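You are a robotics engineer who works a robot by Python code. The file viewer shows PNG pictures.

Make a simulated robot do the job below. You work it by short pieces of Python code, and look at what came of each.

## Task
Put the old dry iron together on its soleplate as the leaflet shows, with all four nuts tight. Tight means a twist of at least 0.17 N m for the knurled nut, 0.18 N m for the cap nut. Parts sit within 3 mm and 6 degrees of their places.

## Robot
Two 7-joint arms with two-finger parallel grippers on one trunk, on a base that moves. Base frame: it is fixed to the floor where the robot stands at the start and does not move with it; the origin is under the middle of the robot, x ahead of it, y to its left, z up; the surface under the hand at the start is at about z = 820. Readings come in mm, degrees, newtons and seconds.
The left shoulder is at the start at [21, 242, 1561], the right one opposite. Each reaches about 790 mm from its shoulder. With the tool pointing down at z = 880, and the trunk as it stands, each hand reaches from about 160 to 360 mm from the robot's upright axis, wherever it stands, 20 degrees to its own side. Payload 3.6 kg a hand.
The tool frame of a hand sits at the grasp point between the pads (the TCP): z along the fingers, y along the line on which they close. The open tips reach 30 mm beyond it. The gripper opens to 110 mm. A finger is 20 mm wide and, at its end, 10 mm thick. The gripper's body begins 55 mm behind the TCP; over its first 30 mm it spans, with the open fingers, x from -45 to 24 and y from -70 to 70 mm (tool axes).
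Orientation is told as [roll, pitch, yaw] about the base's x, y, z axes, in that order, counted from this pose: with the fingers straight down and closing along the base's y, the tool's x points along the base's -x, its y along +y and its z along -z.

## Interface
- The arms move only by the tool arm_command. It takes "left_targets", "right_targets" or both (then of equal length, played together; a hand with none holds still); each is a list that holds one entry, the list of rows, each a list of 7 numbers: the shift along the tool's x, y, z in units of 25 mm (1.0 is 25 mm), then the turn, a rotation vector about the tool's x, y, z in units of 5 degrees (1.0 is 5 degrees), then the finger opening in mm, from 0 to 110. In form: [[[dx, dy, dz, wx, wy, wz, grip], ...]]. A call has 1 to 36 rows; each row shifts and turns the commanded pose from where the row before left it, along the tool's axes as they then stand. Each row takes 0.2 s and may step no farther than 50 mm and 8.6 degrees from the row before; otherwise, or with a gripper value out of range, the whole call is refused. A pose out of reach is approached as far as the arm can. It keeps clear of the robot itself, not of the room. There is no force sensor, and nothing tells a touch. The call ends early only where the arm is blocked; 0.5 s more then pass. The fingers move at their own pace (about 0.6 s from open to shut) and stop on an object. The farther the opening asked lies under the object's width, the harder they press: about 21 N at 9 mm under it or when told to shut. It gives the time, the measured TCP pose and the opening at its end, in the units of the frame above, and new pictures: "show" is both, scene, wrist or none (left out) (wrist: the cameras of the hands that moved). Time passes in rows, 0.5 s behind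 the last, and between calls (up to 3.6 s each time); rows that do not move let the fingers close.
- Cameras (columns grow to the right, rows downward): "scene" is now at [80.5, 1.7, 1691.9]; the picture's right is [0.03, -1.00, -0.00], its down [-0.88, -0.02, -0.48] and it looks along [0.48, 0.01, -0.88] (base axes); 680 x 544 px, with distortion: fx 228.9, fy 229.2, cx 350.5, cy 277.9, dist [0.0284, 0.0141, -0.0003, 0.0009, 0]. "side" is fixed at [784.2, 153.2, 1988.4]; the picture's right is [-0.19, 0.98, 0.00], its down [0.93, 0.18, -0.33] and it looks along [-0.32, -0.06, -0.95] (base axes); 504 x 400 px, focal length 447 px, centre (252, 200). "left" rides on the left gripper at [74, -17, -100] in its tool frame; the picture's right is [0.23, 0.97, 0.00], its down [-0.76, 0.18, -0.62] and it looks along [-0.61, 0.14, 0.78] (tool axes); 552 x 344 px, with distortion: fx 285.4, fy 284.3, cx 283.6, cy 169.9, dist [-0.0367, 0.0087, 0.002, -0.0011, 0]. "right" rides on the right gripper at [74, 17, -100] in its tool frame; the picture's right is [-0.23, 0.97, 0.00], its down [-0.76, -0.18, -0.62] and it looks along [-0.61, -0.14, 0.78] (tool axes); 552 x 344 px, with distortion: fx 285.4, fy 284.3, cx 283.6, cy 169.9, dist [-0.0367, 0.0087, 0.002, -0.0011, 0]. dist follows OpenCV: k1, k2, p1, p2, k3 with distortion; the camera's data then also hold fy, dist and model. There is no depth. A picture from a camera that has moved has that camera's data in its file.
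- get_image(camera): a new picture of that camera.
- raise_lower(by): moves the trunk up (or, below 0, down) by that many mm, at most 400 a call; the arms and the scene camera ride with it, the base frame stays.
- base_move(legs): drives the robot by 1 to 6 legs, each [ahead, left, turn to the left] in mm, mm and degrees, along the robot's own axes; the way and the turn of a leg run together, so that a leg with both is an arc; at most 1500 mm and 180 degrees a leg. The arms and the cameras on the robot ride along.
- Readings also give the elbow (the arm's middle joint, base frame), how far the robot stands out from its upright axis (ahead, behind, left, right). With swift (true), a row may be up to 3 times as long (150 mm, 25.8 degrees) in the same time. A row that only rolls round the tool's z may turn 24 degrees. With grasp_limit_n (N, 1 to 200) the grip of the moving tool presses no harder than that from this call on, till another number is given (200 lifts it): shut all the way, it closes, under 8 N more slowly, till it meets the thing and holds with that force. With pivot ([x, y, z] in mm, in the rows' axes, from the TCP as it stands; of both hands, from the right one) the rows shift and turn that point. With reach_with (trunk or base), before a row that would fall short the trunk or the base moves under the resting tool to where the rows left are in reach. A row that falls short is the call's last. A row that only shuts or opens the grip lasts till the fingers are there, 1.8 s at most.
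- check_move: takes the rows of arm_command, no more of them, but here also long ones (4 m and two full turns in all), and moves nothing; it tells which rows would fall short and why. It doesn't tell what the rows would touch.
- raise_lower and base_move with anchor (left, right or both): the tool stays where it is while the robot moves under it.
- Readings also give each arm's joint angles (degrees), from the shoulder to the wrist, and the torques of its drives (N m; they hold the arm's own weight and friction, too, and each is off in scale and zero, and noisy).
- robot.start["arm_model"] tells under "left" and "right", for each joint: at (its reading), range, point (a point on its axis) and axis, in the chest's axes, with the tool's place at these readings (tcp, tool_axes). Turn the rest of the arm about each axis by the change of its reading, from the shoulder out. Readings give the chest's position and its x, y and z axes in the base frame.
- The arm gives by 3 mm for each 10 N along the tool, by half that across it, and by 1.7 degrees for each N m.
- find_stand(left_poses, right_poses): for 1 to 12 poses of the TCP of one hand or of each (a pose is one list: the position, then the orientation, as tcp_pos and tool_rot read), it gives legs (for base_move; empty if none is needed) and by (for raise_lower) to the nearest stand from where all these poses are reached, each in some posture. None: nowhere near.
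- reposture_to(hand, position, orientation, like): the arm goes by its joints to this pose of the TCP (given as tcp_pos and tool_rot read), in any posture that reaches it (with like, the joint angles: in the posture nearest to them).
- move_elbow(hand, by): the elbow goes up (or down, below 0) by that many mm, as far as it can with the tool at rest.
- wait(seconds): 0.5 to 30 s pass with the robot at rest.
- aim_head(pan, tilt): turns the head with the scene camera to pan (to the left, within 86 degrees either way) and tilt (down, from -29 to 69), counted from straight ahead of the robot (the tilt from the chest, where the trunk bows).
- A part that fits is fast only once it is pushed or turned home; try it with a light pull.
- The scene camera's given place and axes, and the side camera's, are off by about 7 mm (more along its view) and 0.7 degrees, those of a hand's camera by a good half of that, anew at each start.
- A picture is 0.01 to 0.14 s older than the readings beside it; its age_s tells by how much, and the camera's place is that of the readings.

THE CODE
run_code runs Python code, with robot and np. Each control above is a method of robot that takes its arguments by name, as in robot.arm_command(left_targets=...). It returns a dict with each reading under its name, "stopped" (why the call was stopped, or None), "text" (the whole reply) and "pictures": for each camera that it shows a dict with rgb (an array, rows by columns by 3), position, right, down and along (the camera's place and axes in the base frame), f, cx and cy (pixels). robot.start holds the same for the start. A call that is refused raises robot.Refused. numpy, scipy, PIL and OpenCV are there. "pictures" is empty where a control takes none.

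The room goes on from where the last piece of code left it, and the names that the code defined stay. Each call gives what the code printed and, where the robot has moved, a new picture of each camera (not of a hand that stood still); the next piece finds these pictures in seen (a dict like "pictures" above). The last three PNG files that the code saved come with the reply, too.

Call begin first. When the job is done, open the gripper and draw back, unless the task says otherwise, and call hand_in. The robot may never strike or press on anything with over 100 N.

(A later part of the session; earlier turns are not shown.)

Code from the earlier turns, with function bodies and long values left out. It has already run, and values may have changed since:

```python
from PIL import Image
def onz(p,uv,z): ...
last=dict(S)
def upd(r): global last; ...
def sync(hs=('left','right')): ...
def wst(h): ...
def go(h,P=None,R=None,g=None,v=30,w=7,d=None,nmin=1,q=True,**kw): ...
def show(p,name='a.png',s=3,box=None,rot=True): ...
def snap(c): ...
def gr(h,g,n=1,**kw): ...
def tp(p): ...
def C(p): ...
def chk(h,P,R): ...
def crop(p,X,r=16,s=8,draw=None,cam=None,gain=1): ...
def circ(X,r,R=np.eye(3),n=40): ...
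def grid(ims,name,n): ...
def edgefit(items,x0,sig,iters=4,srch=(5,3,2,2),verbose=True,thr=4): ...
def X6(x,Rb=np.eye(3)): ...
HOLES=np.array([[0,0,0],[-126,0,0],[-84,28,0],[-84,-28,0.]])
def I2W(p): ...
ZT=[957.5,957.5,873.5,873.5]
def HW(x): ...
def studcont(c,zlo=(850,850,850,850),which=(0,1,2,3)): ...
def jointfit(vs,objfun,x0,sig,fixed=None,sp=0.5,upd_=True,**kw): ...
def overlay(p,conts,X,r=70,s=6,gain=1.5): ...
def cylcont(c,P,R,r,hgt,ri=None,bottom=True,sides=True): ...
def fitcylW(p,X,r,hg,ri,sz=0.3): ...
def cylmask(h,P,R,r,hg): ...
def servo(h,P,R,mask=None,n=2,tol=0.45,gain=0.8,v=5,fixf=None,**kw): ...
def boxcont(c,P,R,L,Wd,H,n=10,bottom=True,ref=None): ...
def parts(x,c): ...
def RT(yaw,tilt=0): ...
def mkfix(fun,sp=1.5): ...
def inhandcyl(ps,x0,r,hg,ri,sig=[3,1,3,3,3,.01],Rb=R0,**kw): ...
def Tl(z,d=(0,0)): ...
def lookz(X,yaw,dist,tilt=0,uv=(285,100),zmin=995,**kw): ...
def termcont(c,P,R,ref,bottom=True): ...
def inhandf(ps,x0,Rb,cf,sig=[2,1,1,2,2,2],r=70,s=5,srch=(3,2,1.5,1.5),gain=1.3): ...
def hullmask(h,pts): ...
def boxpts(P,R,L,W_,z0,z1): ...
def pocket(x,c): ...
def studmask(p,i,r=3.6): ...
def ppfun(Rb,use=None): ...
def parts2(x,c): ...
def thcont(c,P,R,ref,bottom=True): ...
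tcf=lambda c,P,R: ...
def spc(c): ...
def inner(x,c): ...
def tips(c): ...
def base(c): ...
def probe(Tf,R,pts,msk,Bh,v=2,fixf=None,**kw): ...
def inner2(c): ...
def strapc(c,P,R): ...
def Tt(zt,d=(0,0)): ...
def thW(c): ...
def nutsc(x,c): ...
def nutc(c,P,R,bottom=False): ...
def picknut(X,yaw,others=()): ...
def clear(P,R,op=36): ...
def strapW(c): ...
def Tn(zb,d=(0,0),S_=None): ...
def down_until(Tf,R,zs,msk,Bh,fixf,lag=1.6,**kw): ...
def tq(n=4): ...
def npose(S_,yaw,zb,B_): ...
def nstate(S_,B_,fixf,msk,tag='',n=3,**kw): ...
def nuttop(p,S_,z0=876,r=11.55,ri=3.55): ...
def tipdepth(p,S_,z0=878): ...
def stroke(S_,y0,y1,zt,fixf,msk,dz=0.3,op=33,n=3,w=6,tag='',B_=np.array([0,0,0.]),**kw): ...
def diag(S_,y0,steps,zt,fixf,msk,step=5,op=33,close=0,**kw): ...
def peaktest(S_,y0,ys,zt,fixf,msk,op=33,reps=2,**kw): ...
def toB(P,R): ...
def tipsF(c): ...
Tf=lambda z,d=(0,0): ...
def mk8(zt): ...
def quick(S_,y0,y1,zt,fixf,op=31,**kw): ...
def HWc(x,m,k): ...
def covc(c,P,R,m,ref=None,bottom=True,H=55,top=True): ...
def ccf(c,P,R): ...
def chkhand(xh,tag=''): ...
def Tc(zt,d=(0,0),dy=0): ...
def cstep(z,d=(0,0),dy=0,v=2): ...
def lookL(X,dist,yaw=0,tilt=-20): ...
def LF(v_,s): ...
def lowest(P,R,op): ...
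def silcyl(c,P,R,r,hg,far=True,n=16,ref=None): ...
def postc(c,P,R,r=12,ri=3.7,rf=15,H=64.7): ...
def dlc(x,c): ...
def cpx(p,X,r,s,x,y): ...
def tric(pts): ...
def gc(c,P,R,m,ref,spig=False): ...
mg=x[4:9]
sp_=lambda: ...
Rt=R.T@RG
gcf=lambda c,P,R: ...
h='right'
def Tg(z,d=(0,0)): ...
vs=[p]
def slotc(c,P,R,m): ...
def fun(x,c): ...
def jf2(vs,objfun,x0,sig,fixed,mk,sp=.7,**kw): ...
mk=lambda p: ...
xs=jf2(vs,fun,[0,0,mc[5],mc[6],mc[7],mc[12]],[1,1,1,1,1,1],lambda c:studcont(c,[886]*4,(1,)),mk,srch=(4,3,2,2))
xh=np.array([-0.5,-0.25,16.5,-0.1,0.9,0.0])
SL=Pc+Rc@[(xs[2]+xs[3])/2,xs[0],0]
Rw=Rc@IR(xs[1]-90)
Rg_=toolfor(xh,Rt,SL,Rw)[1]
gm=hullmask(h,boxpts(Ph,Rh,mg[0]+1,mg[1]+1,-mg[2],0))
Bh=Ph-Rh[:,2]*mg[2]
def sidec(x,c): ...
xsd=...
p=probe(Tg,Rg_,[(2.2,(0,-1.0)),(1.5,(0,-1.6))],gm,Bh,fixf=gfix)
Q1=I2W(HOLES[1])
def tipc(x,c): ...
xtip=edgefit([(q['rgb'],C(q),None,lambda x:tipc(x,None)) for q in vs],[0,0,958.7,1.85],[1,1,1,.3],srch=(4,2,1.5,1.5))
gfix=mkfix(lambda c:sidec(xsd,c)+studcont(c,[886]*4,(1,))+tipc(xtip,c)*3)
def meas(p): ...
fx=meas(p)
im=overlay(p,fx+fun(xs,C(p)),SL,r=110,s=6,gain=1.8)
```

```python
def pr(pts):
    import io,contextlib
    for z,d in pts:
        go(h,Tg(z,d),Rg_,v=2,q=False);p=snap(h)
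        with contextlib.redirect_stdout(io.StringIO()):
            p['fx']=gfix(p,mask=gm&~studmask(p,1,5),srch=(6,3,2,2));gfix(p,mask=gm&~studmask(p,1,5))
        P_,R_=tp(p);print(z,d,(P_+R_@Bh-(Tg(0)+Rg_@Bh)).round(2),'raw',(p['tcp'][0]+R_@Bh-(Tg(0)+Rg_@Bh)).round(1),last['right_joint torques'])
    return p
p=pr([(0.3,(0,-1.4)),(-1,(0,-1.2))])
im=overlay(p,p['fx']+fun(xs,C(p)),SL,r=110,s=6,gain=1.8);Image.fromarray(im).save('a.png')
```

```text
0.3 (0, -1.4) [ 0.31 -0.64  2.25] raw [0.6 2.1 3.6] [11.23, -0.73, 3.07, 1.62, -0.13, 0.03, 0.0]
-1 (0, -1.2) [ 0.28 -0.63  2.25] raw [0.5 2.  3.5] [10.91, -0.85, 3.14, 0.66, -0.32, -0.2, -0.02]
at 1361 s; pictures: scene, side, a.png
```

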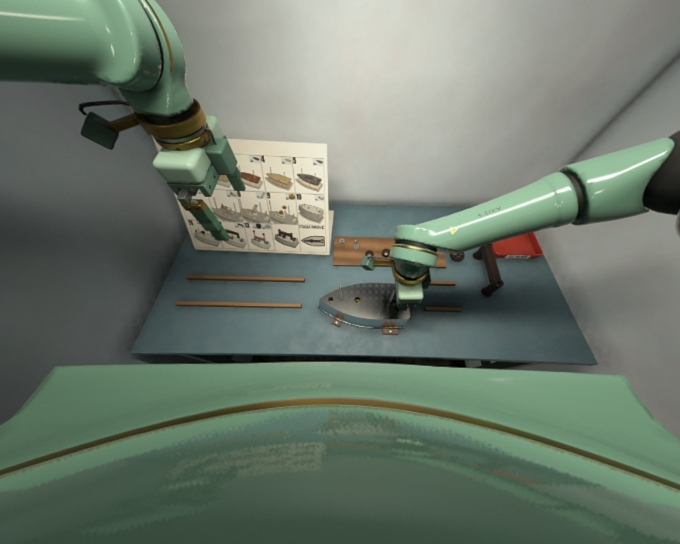

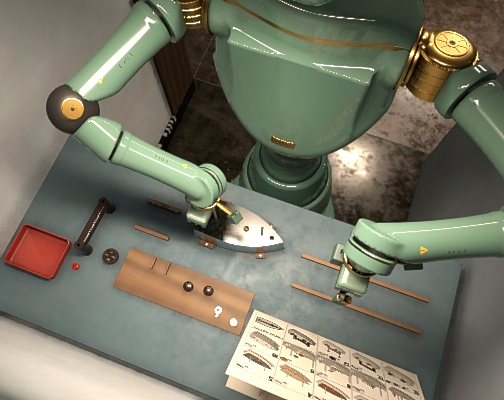

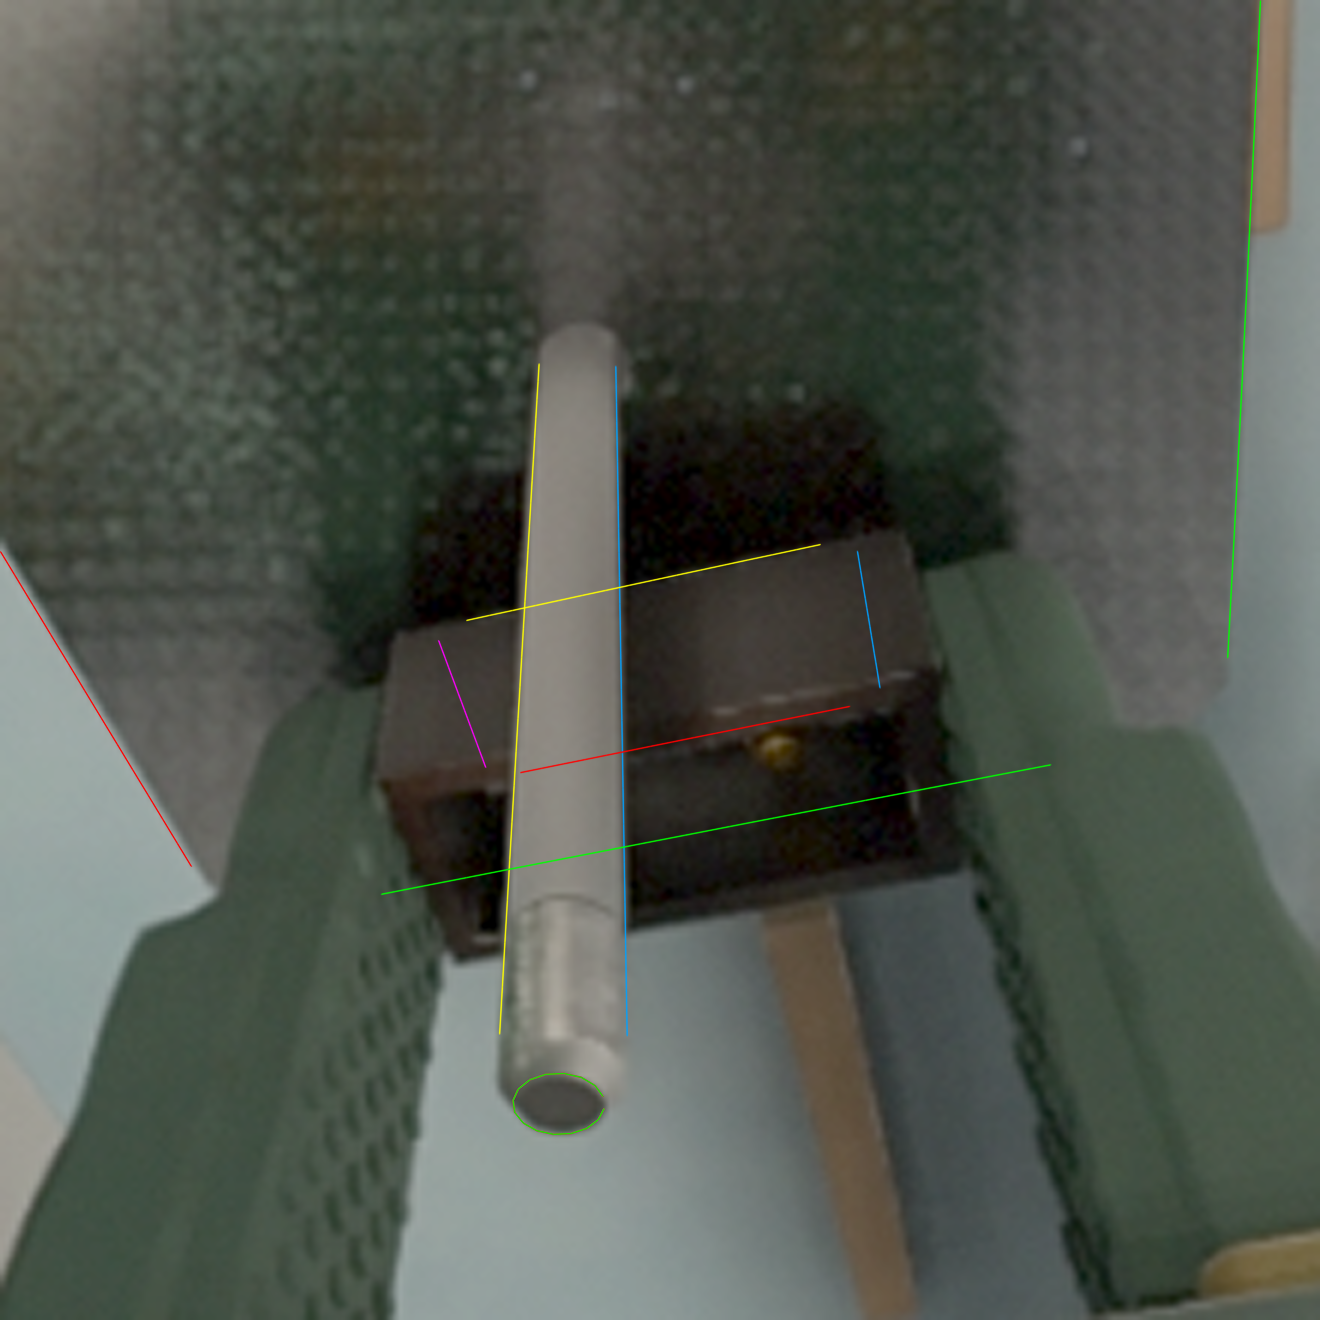

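```python
p=pr([(1.6,(0,-0.8)),(1.6,(1.2,-0.5)),(1.6,(2.2,-0.5)),(1.6,(0,-0.5)),(1.6,(-1.2,-0.5)),(1.6,(-2.2,-0.5))])
```

```text
1.6 (0, -0.8) [ 0.24 -0.36  2.71] raw [0.6 2.  3.7] [11.93, -1.4, 4.91, 1.38, -0.37, -0.31, 0.01]
1.6 (1.2, -0.5) [ 0.26 -0.34  2.66] raw [0.5 2.  3.6] [12.62, -1.15, 4.74, 1.86, -0.36, -0.31, -0.06]
1.6 (2.2, -0.5) [ 0.44 -0.57  2.34] raw [1.9 1.6 3.5] [12.94, -1.41, 5.12, 0.15, -0.59, -0.31, -0.07]
1.6 (0, -0.5) [ 0.19 -0.57  2.23] raw [1.6 1.7 3.5] [11.83, -0.73, 4.25, 2.4, 0.1, -0.12, -0.06]
1.6 (-1.2, -0.5) [-0.34 -0.44  2.29] raw [-0.3  0.7  2.8] [11.3, -1.91, 3.82, 2.17, 0.17, -0.04, -0.06]
1.6 (-2.2, -0.5) [-1.39 -0.29  2.36] raw [-0.8  1.6  3.4] [11.39, -1.66, 4.05, 2.24, 0.09, -0.12, -0.06]
at 1364 s; pictures: scene, side
```

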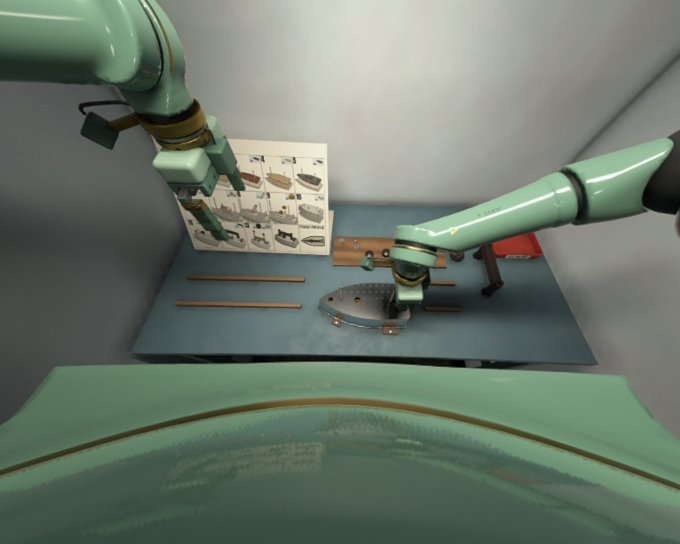

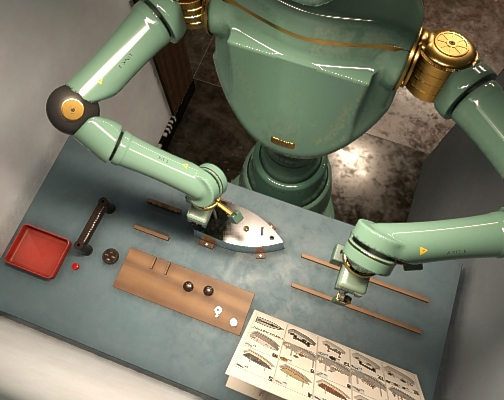

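```python
p=pr([(1.6,(-3.2,-0.5)),(1.6,(-0.5,-0.5)),(1.6,(-0.3,1.0)),(1.6,(-0.3,2.2)),(1.6,(-0.3,-1)),(1.6,(-0.3,-2.2)),(1.6,(-0.3,-3.2))])
im=overlay(p,p['fx']+fun(xs,C(p)),SL,r=110,s=6,gain=1.8);Image.fromarray(im).save('a.png')
```

```text
1.6 (-3.2, -0.5) [-1.8  -0.25  2.31] raw [-0.4 -0.1  3.5] [9.2, -1.91, 3.77, 2.13, 0.17, -0.18, -0.13]
1.6 (-0.5, -0.5) [-1.37 -0.23  2.17] raw [0.3 2.1 3.8] [12.6, -1.37, 4.88, 0.8, -0.46, -0.28, -0.09]
1.6 (-0.3, 1.0) [-0.87  0.27  2.14] raw [0.8 2.5 3.7] [11.68, -2.06, 5.27, 1.5, -0.11, -0.46, -0.14]
1.6 (-0.3, 2.2) [-0.43  1.19  2.25] raw [-0.8  3.5  3.6] [11.72, -2.44, 5.29, 0.93, -0.2, -0.42, -0.09]
1.6 (-0.3, -1) [-0.45  0.33  2.12] raw [-0.6  2.4  4.6] [11.79, 0.12, 3.12, 0.99, -0.05, 0.33, -0.13]
1.6 (-0.3, -2.2) [-0.17 -1.1   2.12] raw [0.8 0.7 3.4] [12.4, -0.13, 3.57, 0.8, -0.09, 0.2, -0.06]
1.6 (-0.3, -3.2) [-0.55 -3.05  0.93] raw [-1.3  0.1  1.6] [12.79, -1.56, 5.43, 1.77, -0.04, -0.01, -0.1]
at 1368 s; pictures: scene, right, side, a.png
```

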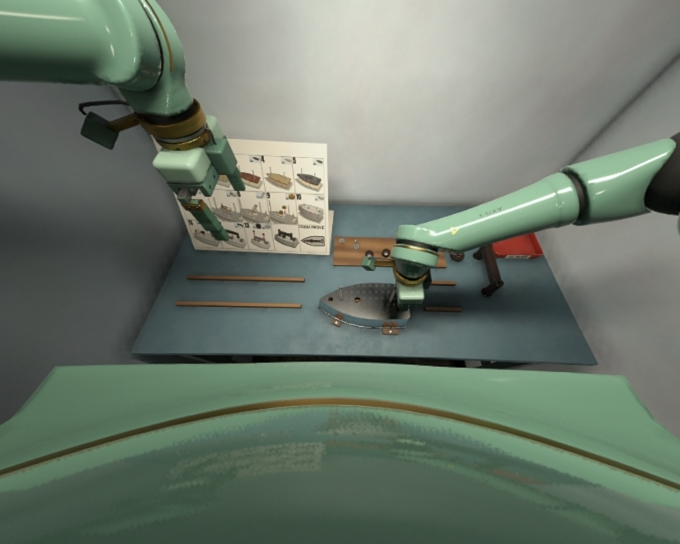

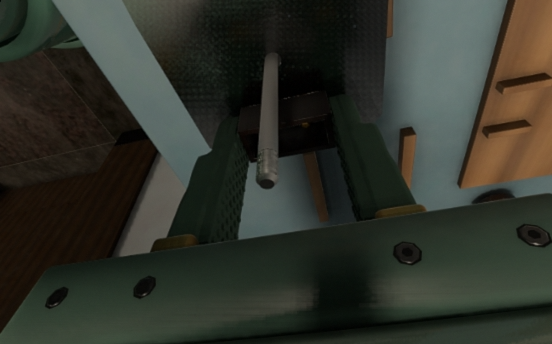

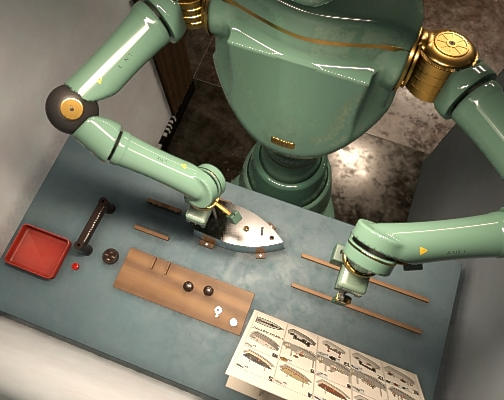

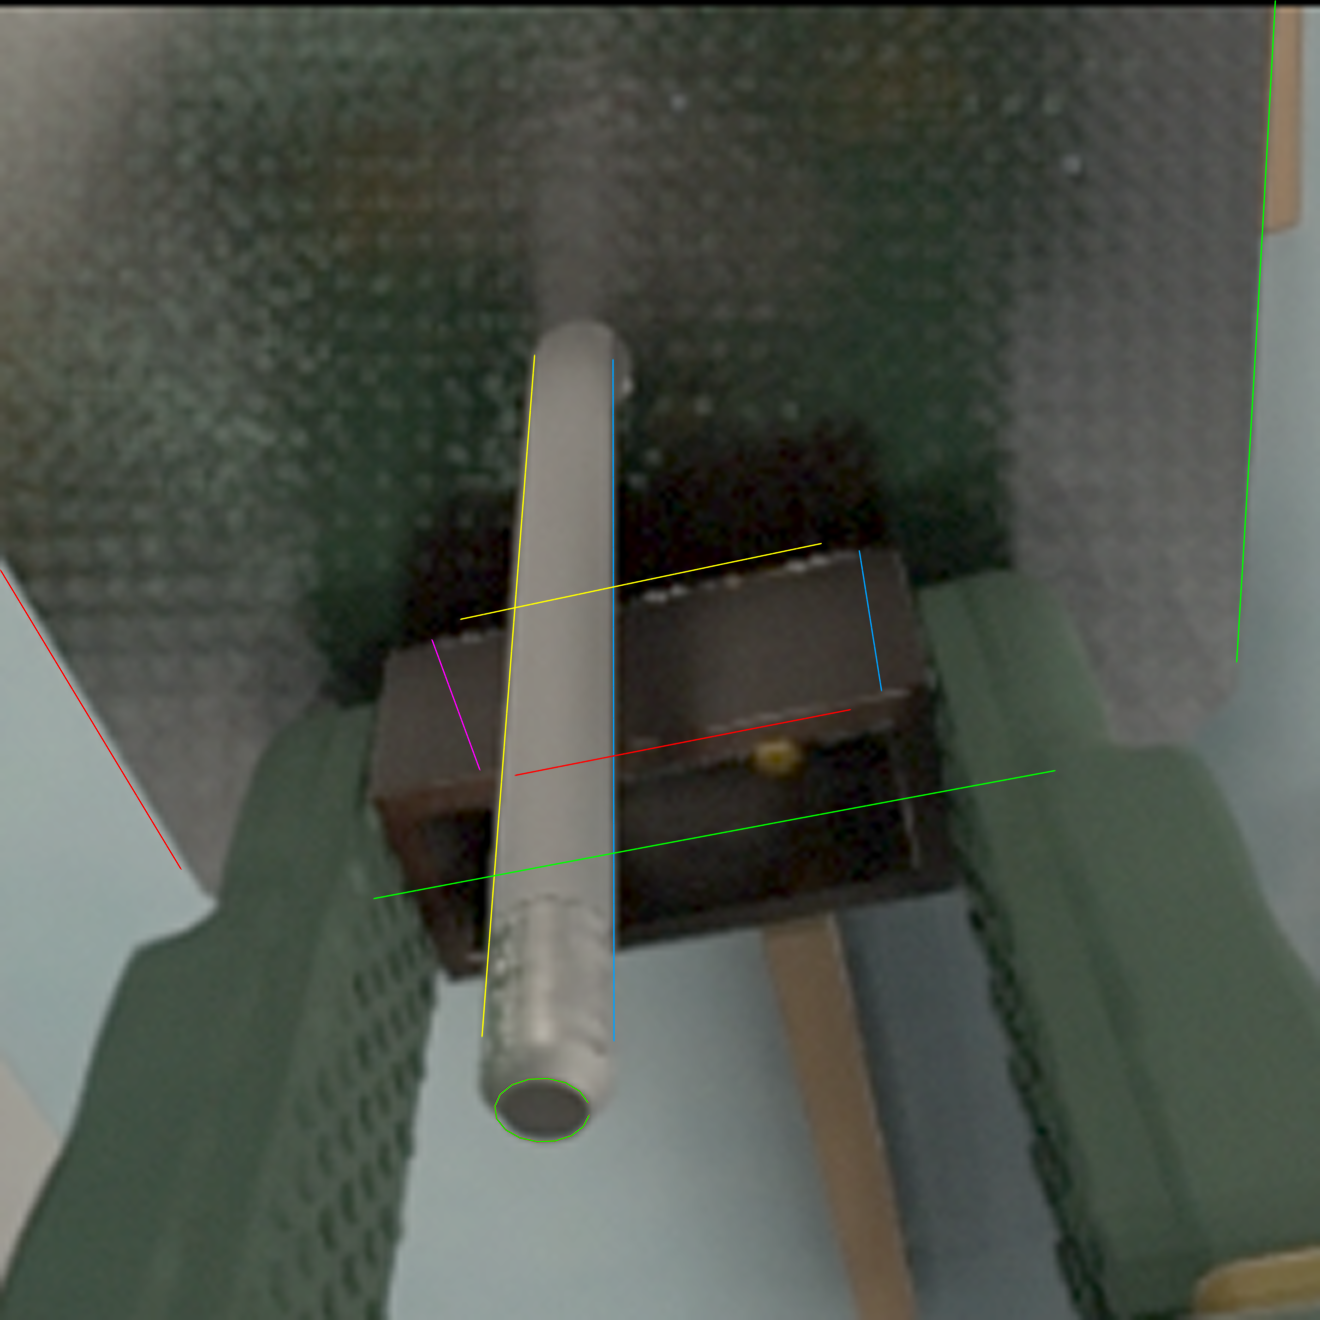

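```python
p=pr([(0.3,(-0.3,-2.8)),(-1,(-0.3,-2.8)),(-2.3,(-0.3,-2.8)),(-3.5,(-0.3,-2.8))])
im=overlay(p,p['fx']+fun(xs,C(p)),SL,r=110,s=6,gain=1.8);Image.fromarray(im).save('a.png')
```

```text
0.3 (-0.3, -2.8) [-0.26 -3.   -0.52] raw [-0.7 -1.3 -0.5] [13.2, -1.48, 5.4, 1.67, -0.17, -0.1, -0.04]
-1 (-0.3, -2.8) [-0.61 -3.09 -1.51] raw [ 0.  -0.9 -0.1] [12.38, -1.13, 5.13, 2.39, -0.05, 0.02, -0.11]
-2.3 (-0.3, -2.8) [-0.27 -2.72 -1.57] raw [ 0.4 -0.6 -0.2] [11.69, -1.39, 4.49, 1.71, 0.18, -0.15, -0.17]
-3.5 (-0.3, -2.8) [-0.27 -2.64 -1.55] raw [ 0.4 -0.6 -0.2] [10.04, -1.62, 4.25, 1.79, 0.06, -0.41, -0.1]
at 1369 s; pictures: scene, side, a.png
```

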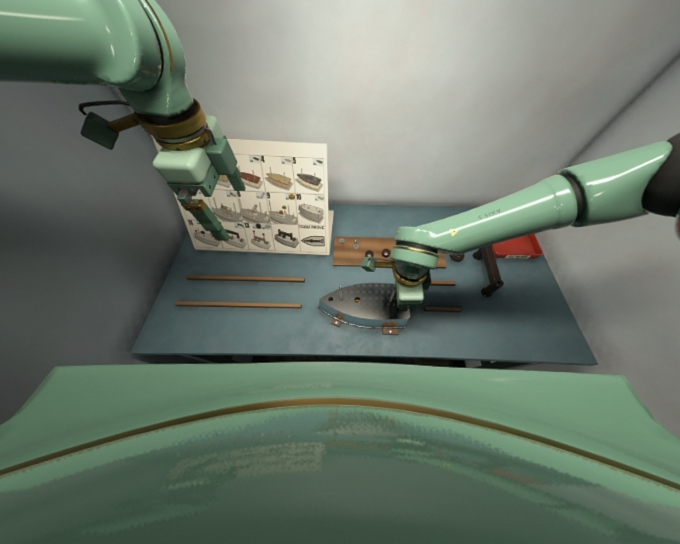

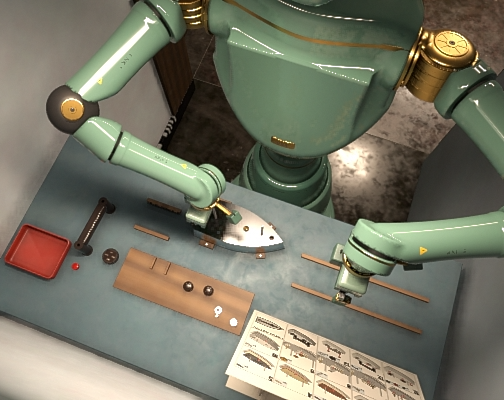

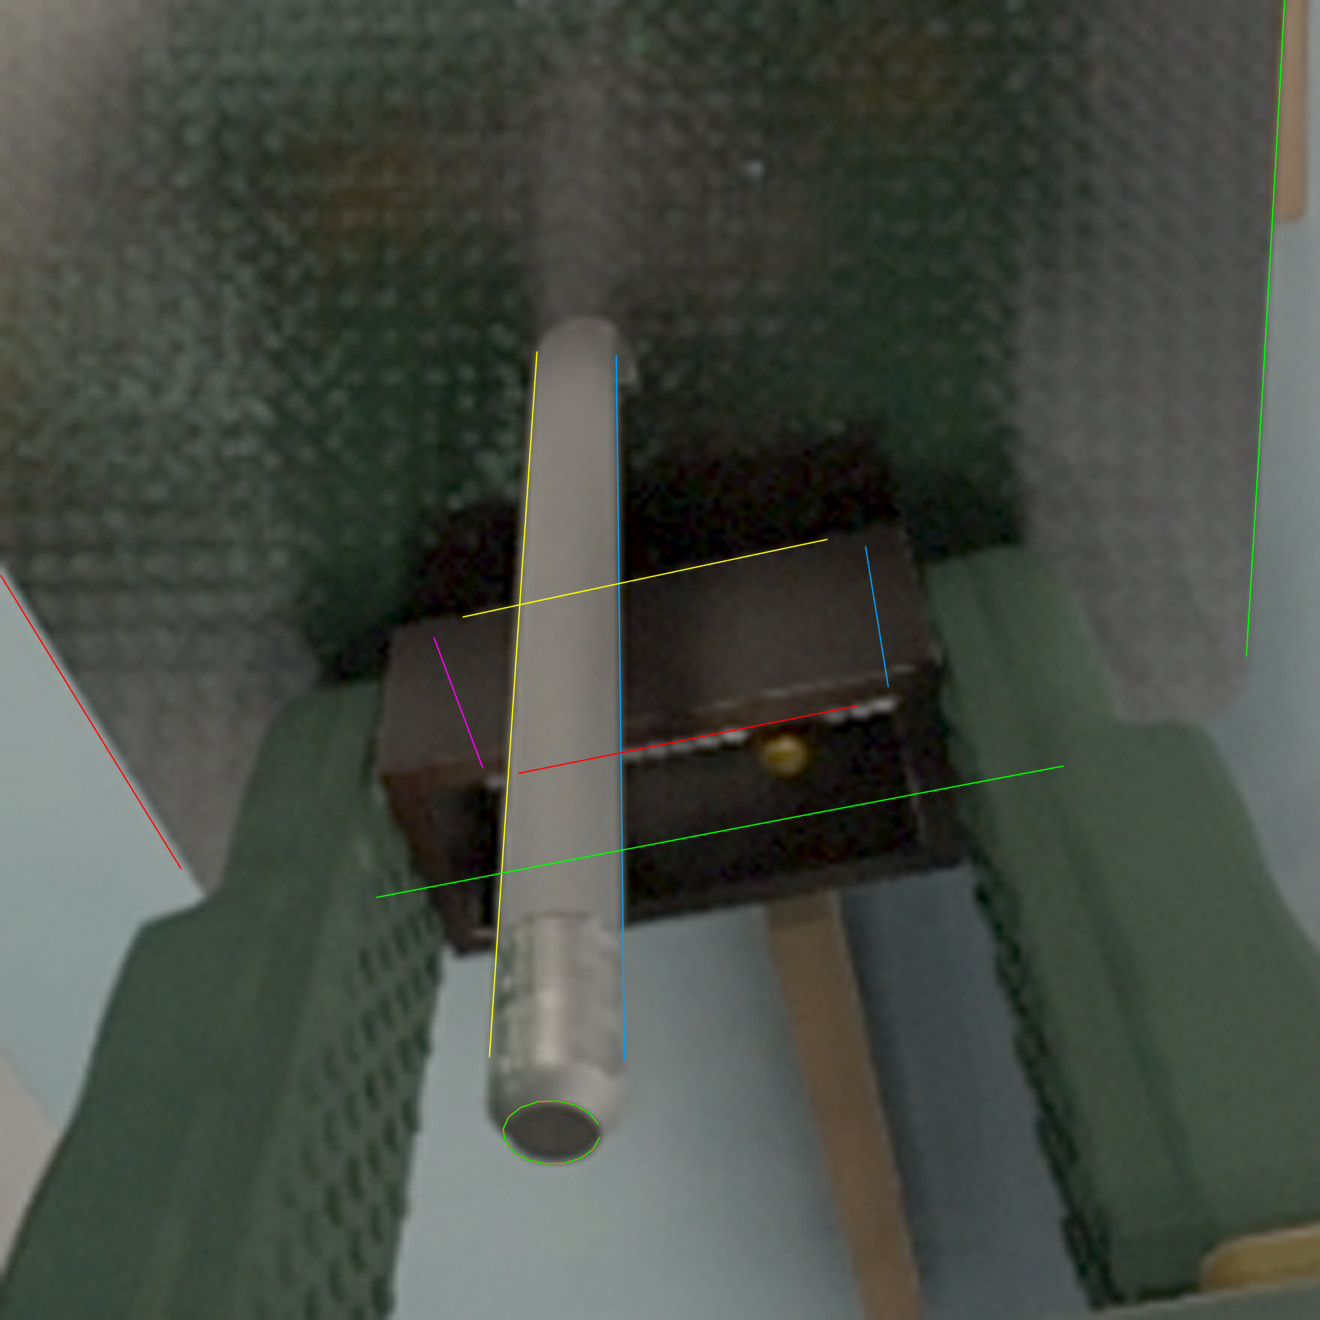

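```python
go(h,Tg(-1.5,(-0.3,-2.8)),Rg_,v=2,q=False);gr(h,54)
go(h,Tg(25,(-0.3,-4)),Rg_,v=10,q=False);go(h,Tg(105,(0,-8)),Rg_,g=70,v=25)
vg=[]
for yaw,tl,dist in((-90,0,215),(0,-20,240),(-180,-20,240)):
    vg.append(lookz(SL+[0,0,10],yaw,dist,tilt=tl,zmin=985))
ims=[crop(q,SL+[0,0,10],55,6,gain=1.6) for q in vg];grid(ims,'a.png',3)
```

```text
opening 53.4
right [ 465.21   36.94 1026.2 ] [ -0.3  -5.9 -90.8] op 69.6 err [-0.29  1.35  0.96] [-0.08  0.07 -0.08] elb [ 448.17 -208.85 1329.2 ] q [ 101   32 -117  125 -123   87  -22]
at 1382 s; pictures: scene, right, side, a.png
```

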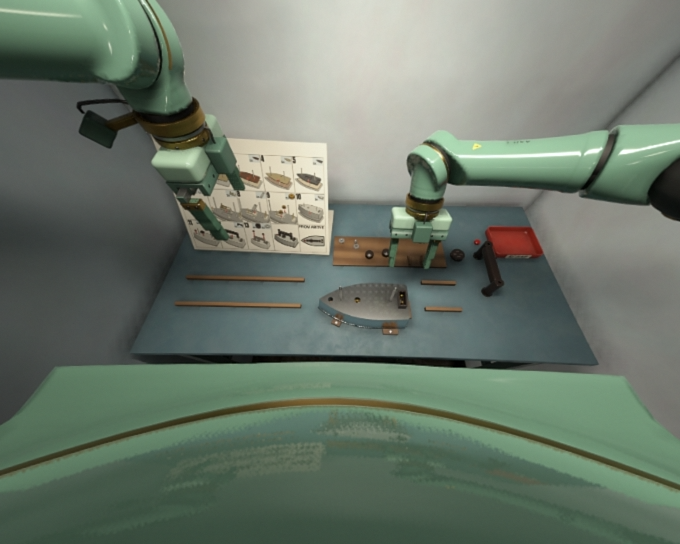

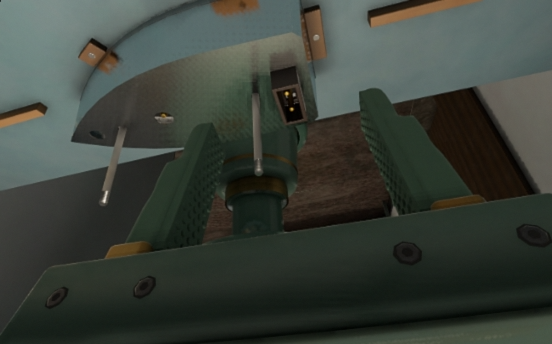

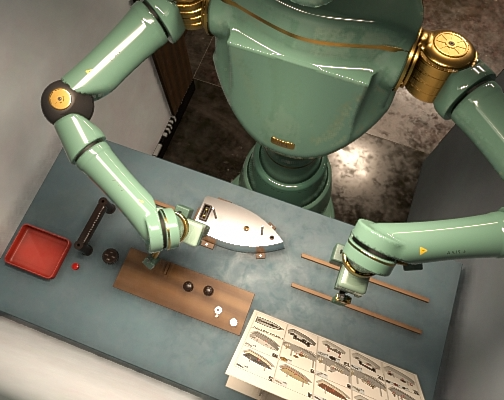

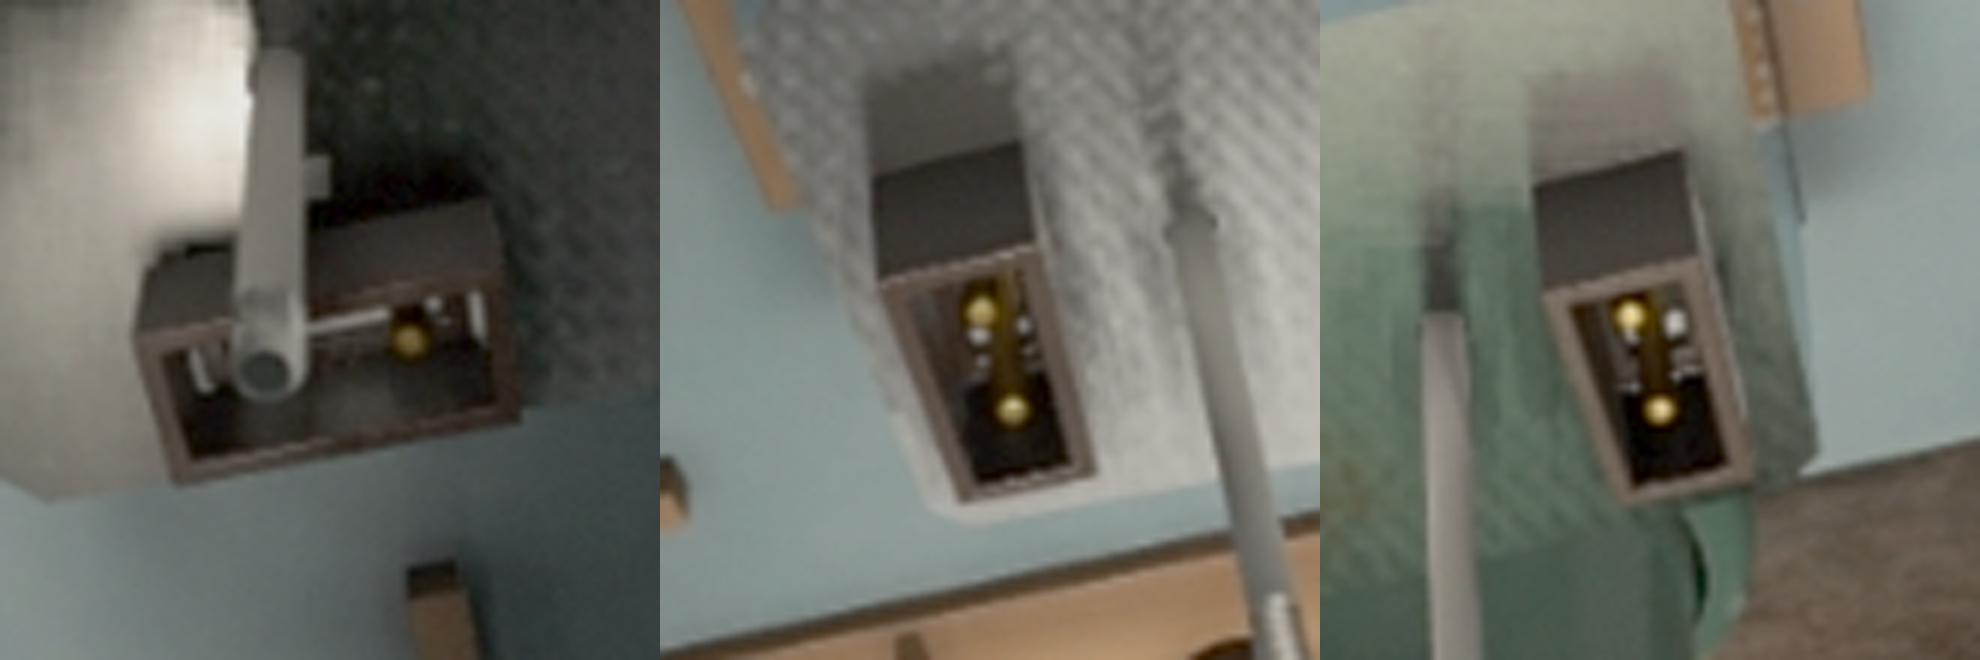

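```python
Pg0=SL+[0,0,mg[2]]
xg=jointfit(vg,lambda x,c:gc(c,*X6(x,Rw),mg,(Pg0,Rw,44,22)),np.r_[Pg0,0,0,0],[1.5,1.5,1.5,2,2,2],fixed=lambda c:studcont(c,[886]*4,(0,1)),sp=.7)
print(xg[:3]-Pg0)
go(h,d=(0,0,30),q=False);go(h,[520,-60,1050],RT(-60),g=50)
for P in([700,-236,950],[700,-236,855],[645,-160,858]):
    for yaw in(0,-30):
        for tl in(0,-5):
            r=chk(h,P,RT(yaw,tl));print(P,yaw,tl,r['text'][:260])
```

```text
jointfit [465.02, 41.64, 904.31, -0.31, -0.5, -0.23] views [0.5, 0.2, -1.3, 0.9, 0.3, 0.1, -0.2, -0.5, 0.2]
[-0.14  0.22  0.44]
right [ 520.08  -60.3  1049.  ] [ -0.6   0.3 -61.7] op 50.3 err [ 0.08 -0.3  -1.  ] [-0.03  0.67 -1.7 ] elb [ 382.76 -296.8  1333.7 ] q [ 105   52 -117  119 -116   85  -78]
[700, -236, 950] 0 0 right hand would fall short: row 7, 8 (row 7: joint 7 at its end (1 is at the shoulder); short by 7.0 mm and 2.0 degrees; another posture of the arm reaches the last pose; with reach_with the robot looks for a place from which the rows are in reach)
[700, -236, 950] 0 -5 right hand would fall short: row 8 (row 8: joint 7 at its end (1 is at the shoulder); short by 28.0 mm and 6.0 degrees; another posture of the arm reaches the last pose; with reach_with the robot looks for a place from which the rows are in reach)
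[700, -236, 950] -30 0 every row is in reach
[700, -236, 950] -30 -5 every row is in reach
[700, -236, 855] 0 0 right hand would fall short: row 7, 8 (row 7: joint 7 at its end (1 is at the shoulder); short by 15.0 mm and 3.0 degrees; the last pose is in reach with the trunk moved by -100.0 mm; with reach_with the robot looks for a place from which the rows are in reach
[700, -236, 855] 0 -5 right hand would fall short: row 8 (row 8: joint 7 at its end (1 is at the shoulder); short by 39.0 mm and 7.0 degrees; another posture of the arm reaches the last pose; with reach_with the robot looks for a place from which the rows are in reach)
[700, -236, 855] -30 0 right hand would fall short: row 8 (row 8: joint 7 at its end (1 is at the shoulder); short by 12.0 mm and 1.0 degrees; the last pose is in reach with the trunk moved by -100.0 mm; with reach_with the robot looks for a place from which the rows are in reach)
[700, -236, 855] -30 -5 every row is in reach
[645, -160, 858] 0 0 every row is in reach
[645, -160, 858] 0 -5 every row is in reach
[645, -160, 858] -30 0 every row is in reach
[645, -160, 858] -30 -5 every row is in reach
at 1387 s; pictures: scene, right, side
```

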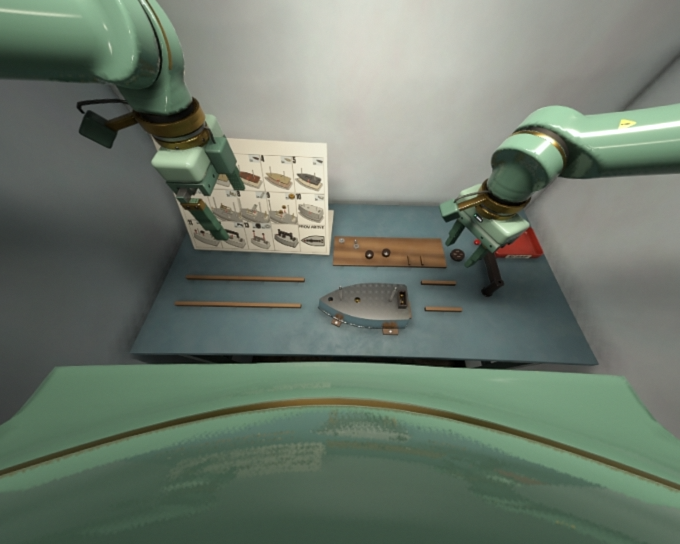

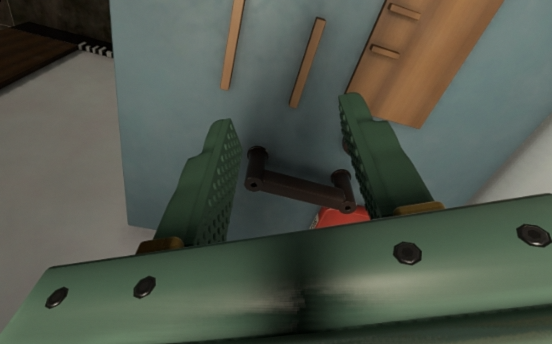

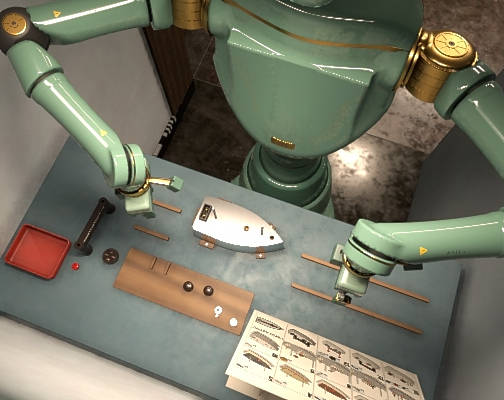

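```python
r=upd(robot.raise_lower(by=-70));sync();wst('left');wst('right')
LN=np.array([700.2,-236.4,833.9]);vl=[]
for yaw,dist in((-90,215),(-55,215),(-25,215)):
    vl.append(lookz(LN,yaw,dist,zmin=900));wst(h)
ims=[crop(q,LN,55,6,draw=[a for a,_ in cylcont(C(q),LN,np.eye(3),8.7,9)],gain=1.2) for q in vl];grid(ims,'a.png',3)
show(vl[-1],'b.png',3)
```

```text
left [ 539.32  391.83 1069.3 ] [ -0.2  -0.2 -89.9] op 110.0 err [0. 0. 0.] [0. 0. 0.] elb [ 400.3   647.05 1262.4 ] q [ 104   52  -95  119  130 -108   12]
right [518.87 -60.3  980.6 ] [ -0.5   0.4 -61.9] op 50.3 err [0. 0. 0.] [0. 0. 0.] elb [ 385.46 -309.23 1229.2 ] q [  97   56 -104  123 -125   94  -80]
right [ 704.06 -221.94  928.3 ] [ -0.3   0.3 -90. ] op 50.3 err [ 1.44  0.98 -1.03] [0.3 0.3 0. ] elb [ 428.08 -261.69 1196.6 ] q [  89   44 -101   59 -112   88 -102]
right [ 695.64 -223.09  926.9 ] [  0.1  -0.3 -54.6] op 50.3 err [ 1.18  0.88 -2.43] [-0.19 -0.25  0.4 ] elb [ 423.47 -269.62 1202.4 ] q [  90   46 -104   62 -110   86 -134]
right [ 690.56 -228.05  928.2 ] [  0.   -0.1 -24.9] op 50.3 err [ 1.55  0.45 -1.13] [-0.04 -0.09  0.1 ] elb [ 418.69 -272.61 1207.8 ] q [  91   47 -106   64 -109   84 -164]
at 1394 s; pictures: scene, right, left, side, a.png, b.png
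```

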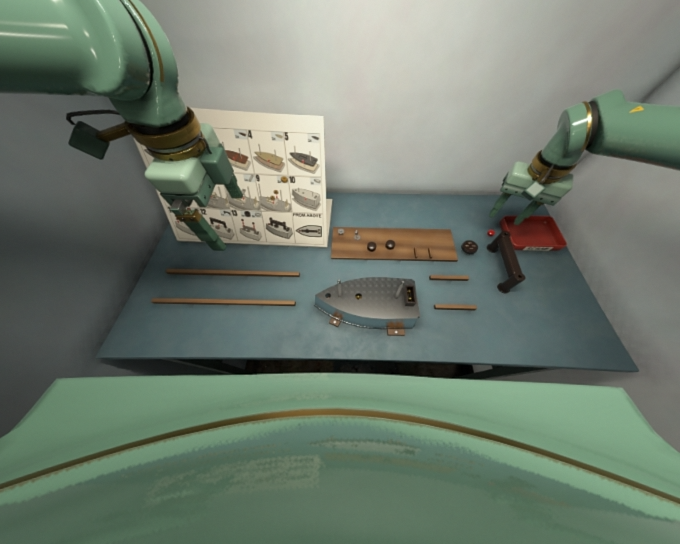

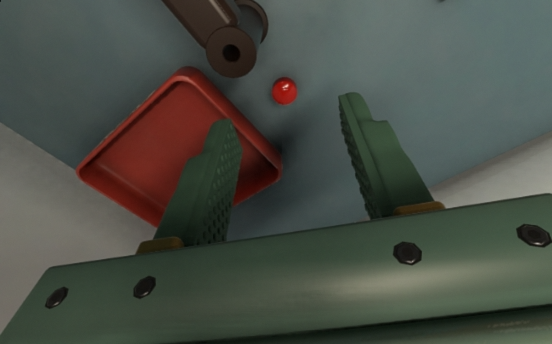

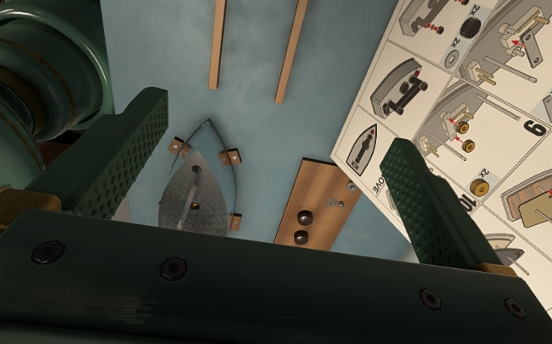

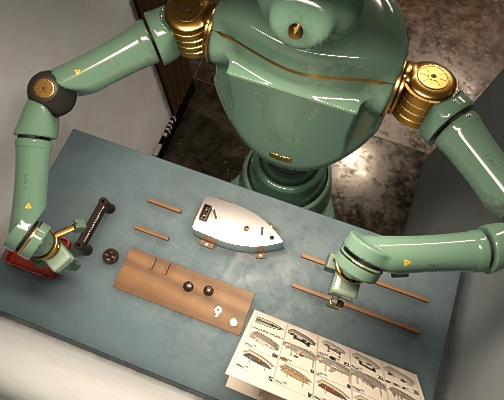

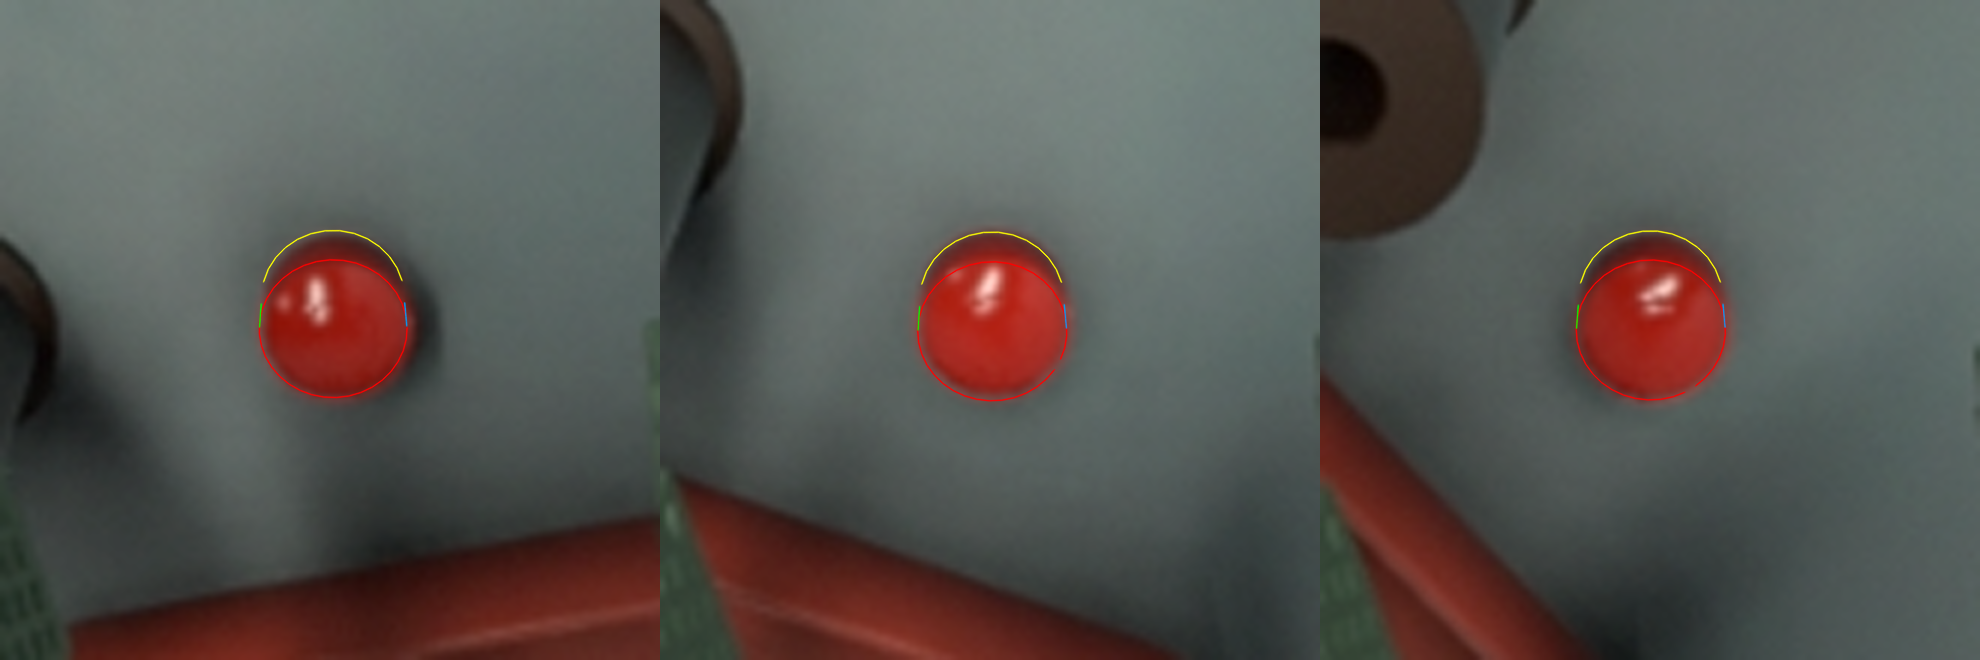

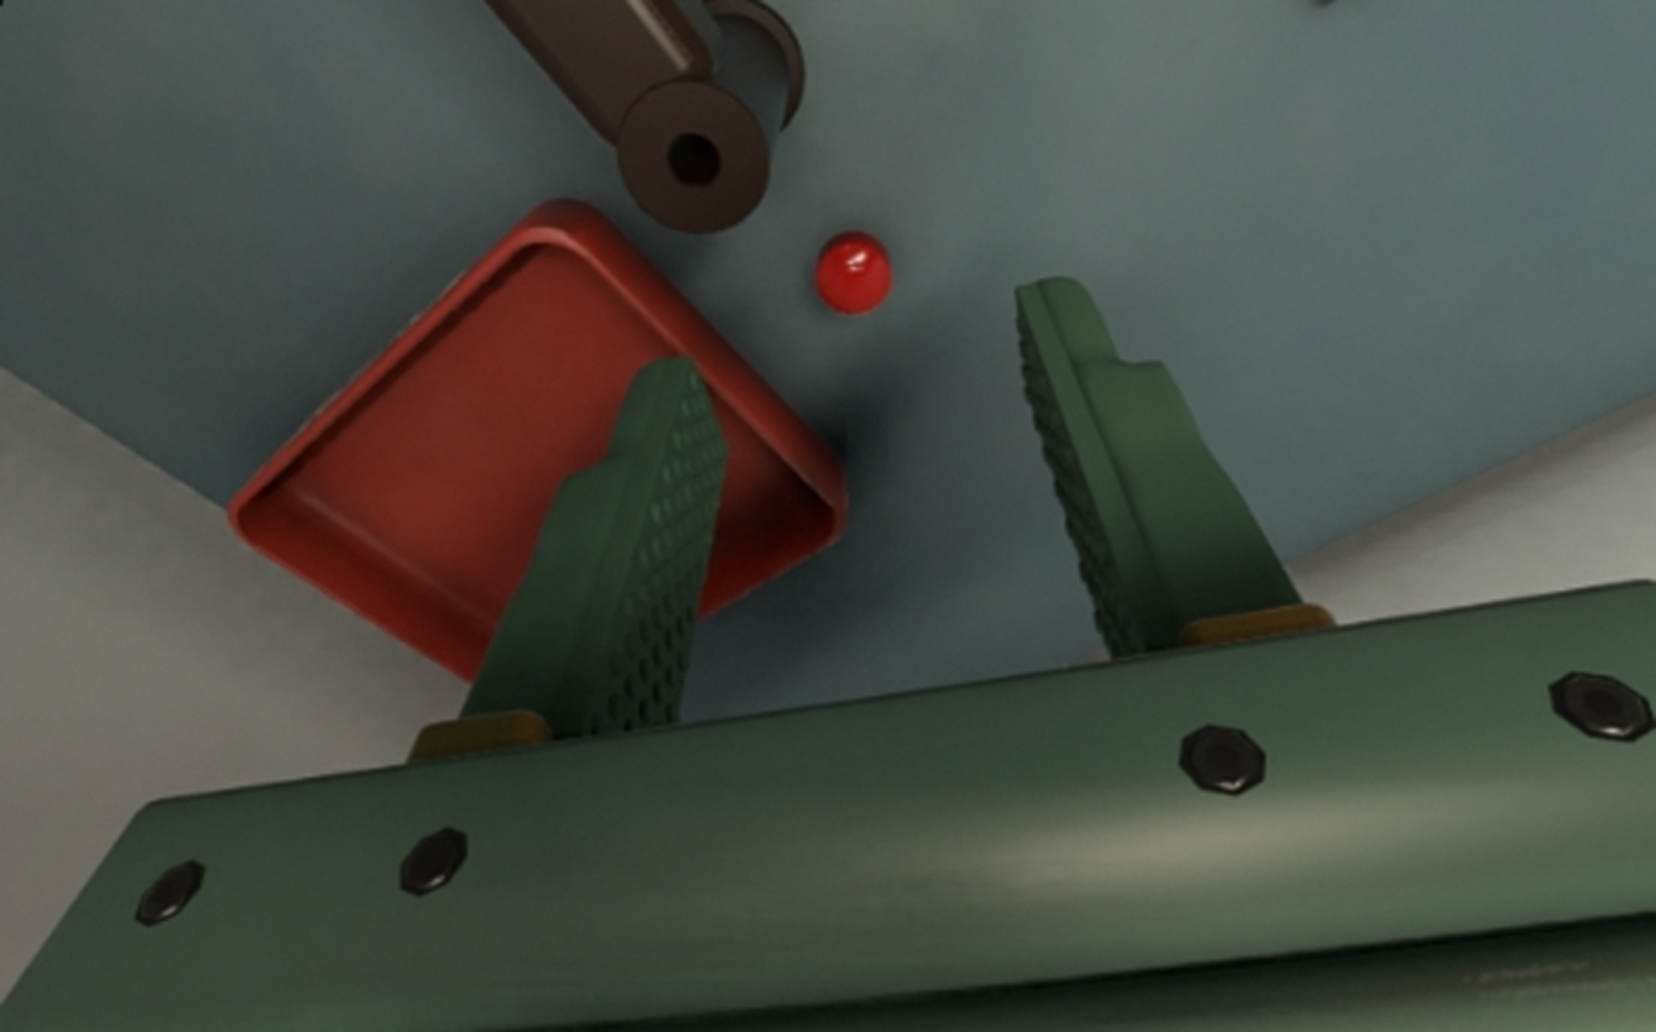

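```python
c=C(vl[-1])
for uv in((600,212),(720,345),(842,468)):print('base',onz(c,np.array(uv)/3,820.3))
for z in(835,840,845):print(z,[onz(c,np.array(uv)/3,z).round(0).tolist() for uv in((570,232),(700,365),(838,500))])
xl=jointfit(vl,lambda x,c:silcyl(c,x[:3],np.eye(3),x[3],x[4],ref=(LN,np.eye(3))),np.r_[LN,8.7,9],[1,1,.7,.3,.7],sp=.7,upd_=False)
show(vl[0],'a.png',3)
```

```text
base [ 654.82 -276.77  820.3 ]
base [ 698.57 -278.73  820.3 ]
base [ 750.06 -278.34  820.3 ]
835 [[652.0, -279.0, 835.0], [695.0, -280.0, 835.0], [750.0, -279.0, 835.0]]
840 [[652.0, -276.0, 840.0], [693.0, -277.0, 840.0], [747.0, -277.0, 840.0]]
845 [[651.0, -274.0, 845.0], [692.0, -275.0, 845.0], [744.0, -274.0, 845.0]]
jointfit [700.4, -236.31, 833.83, 8.65, 8.21] views [-0.2, 0.3, -0.1, 0.2, -0.4, 0.1, -0.1, -0.0, 0.0]
at 1394 s; pictures: a.png
```

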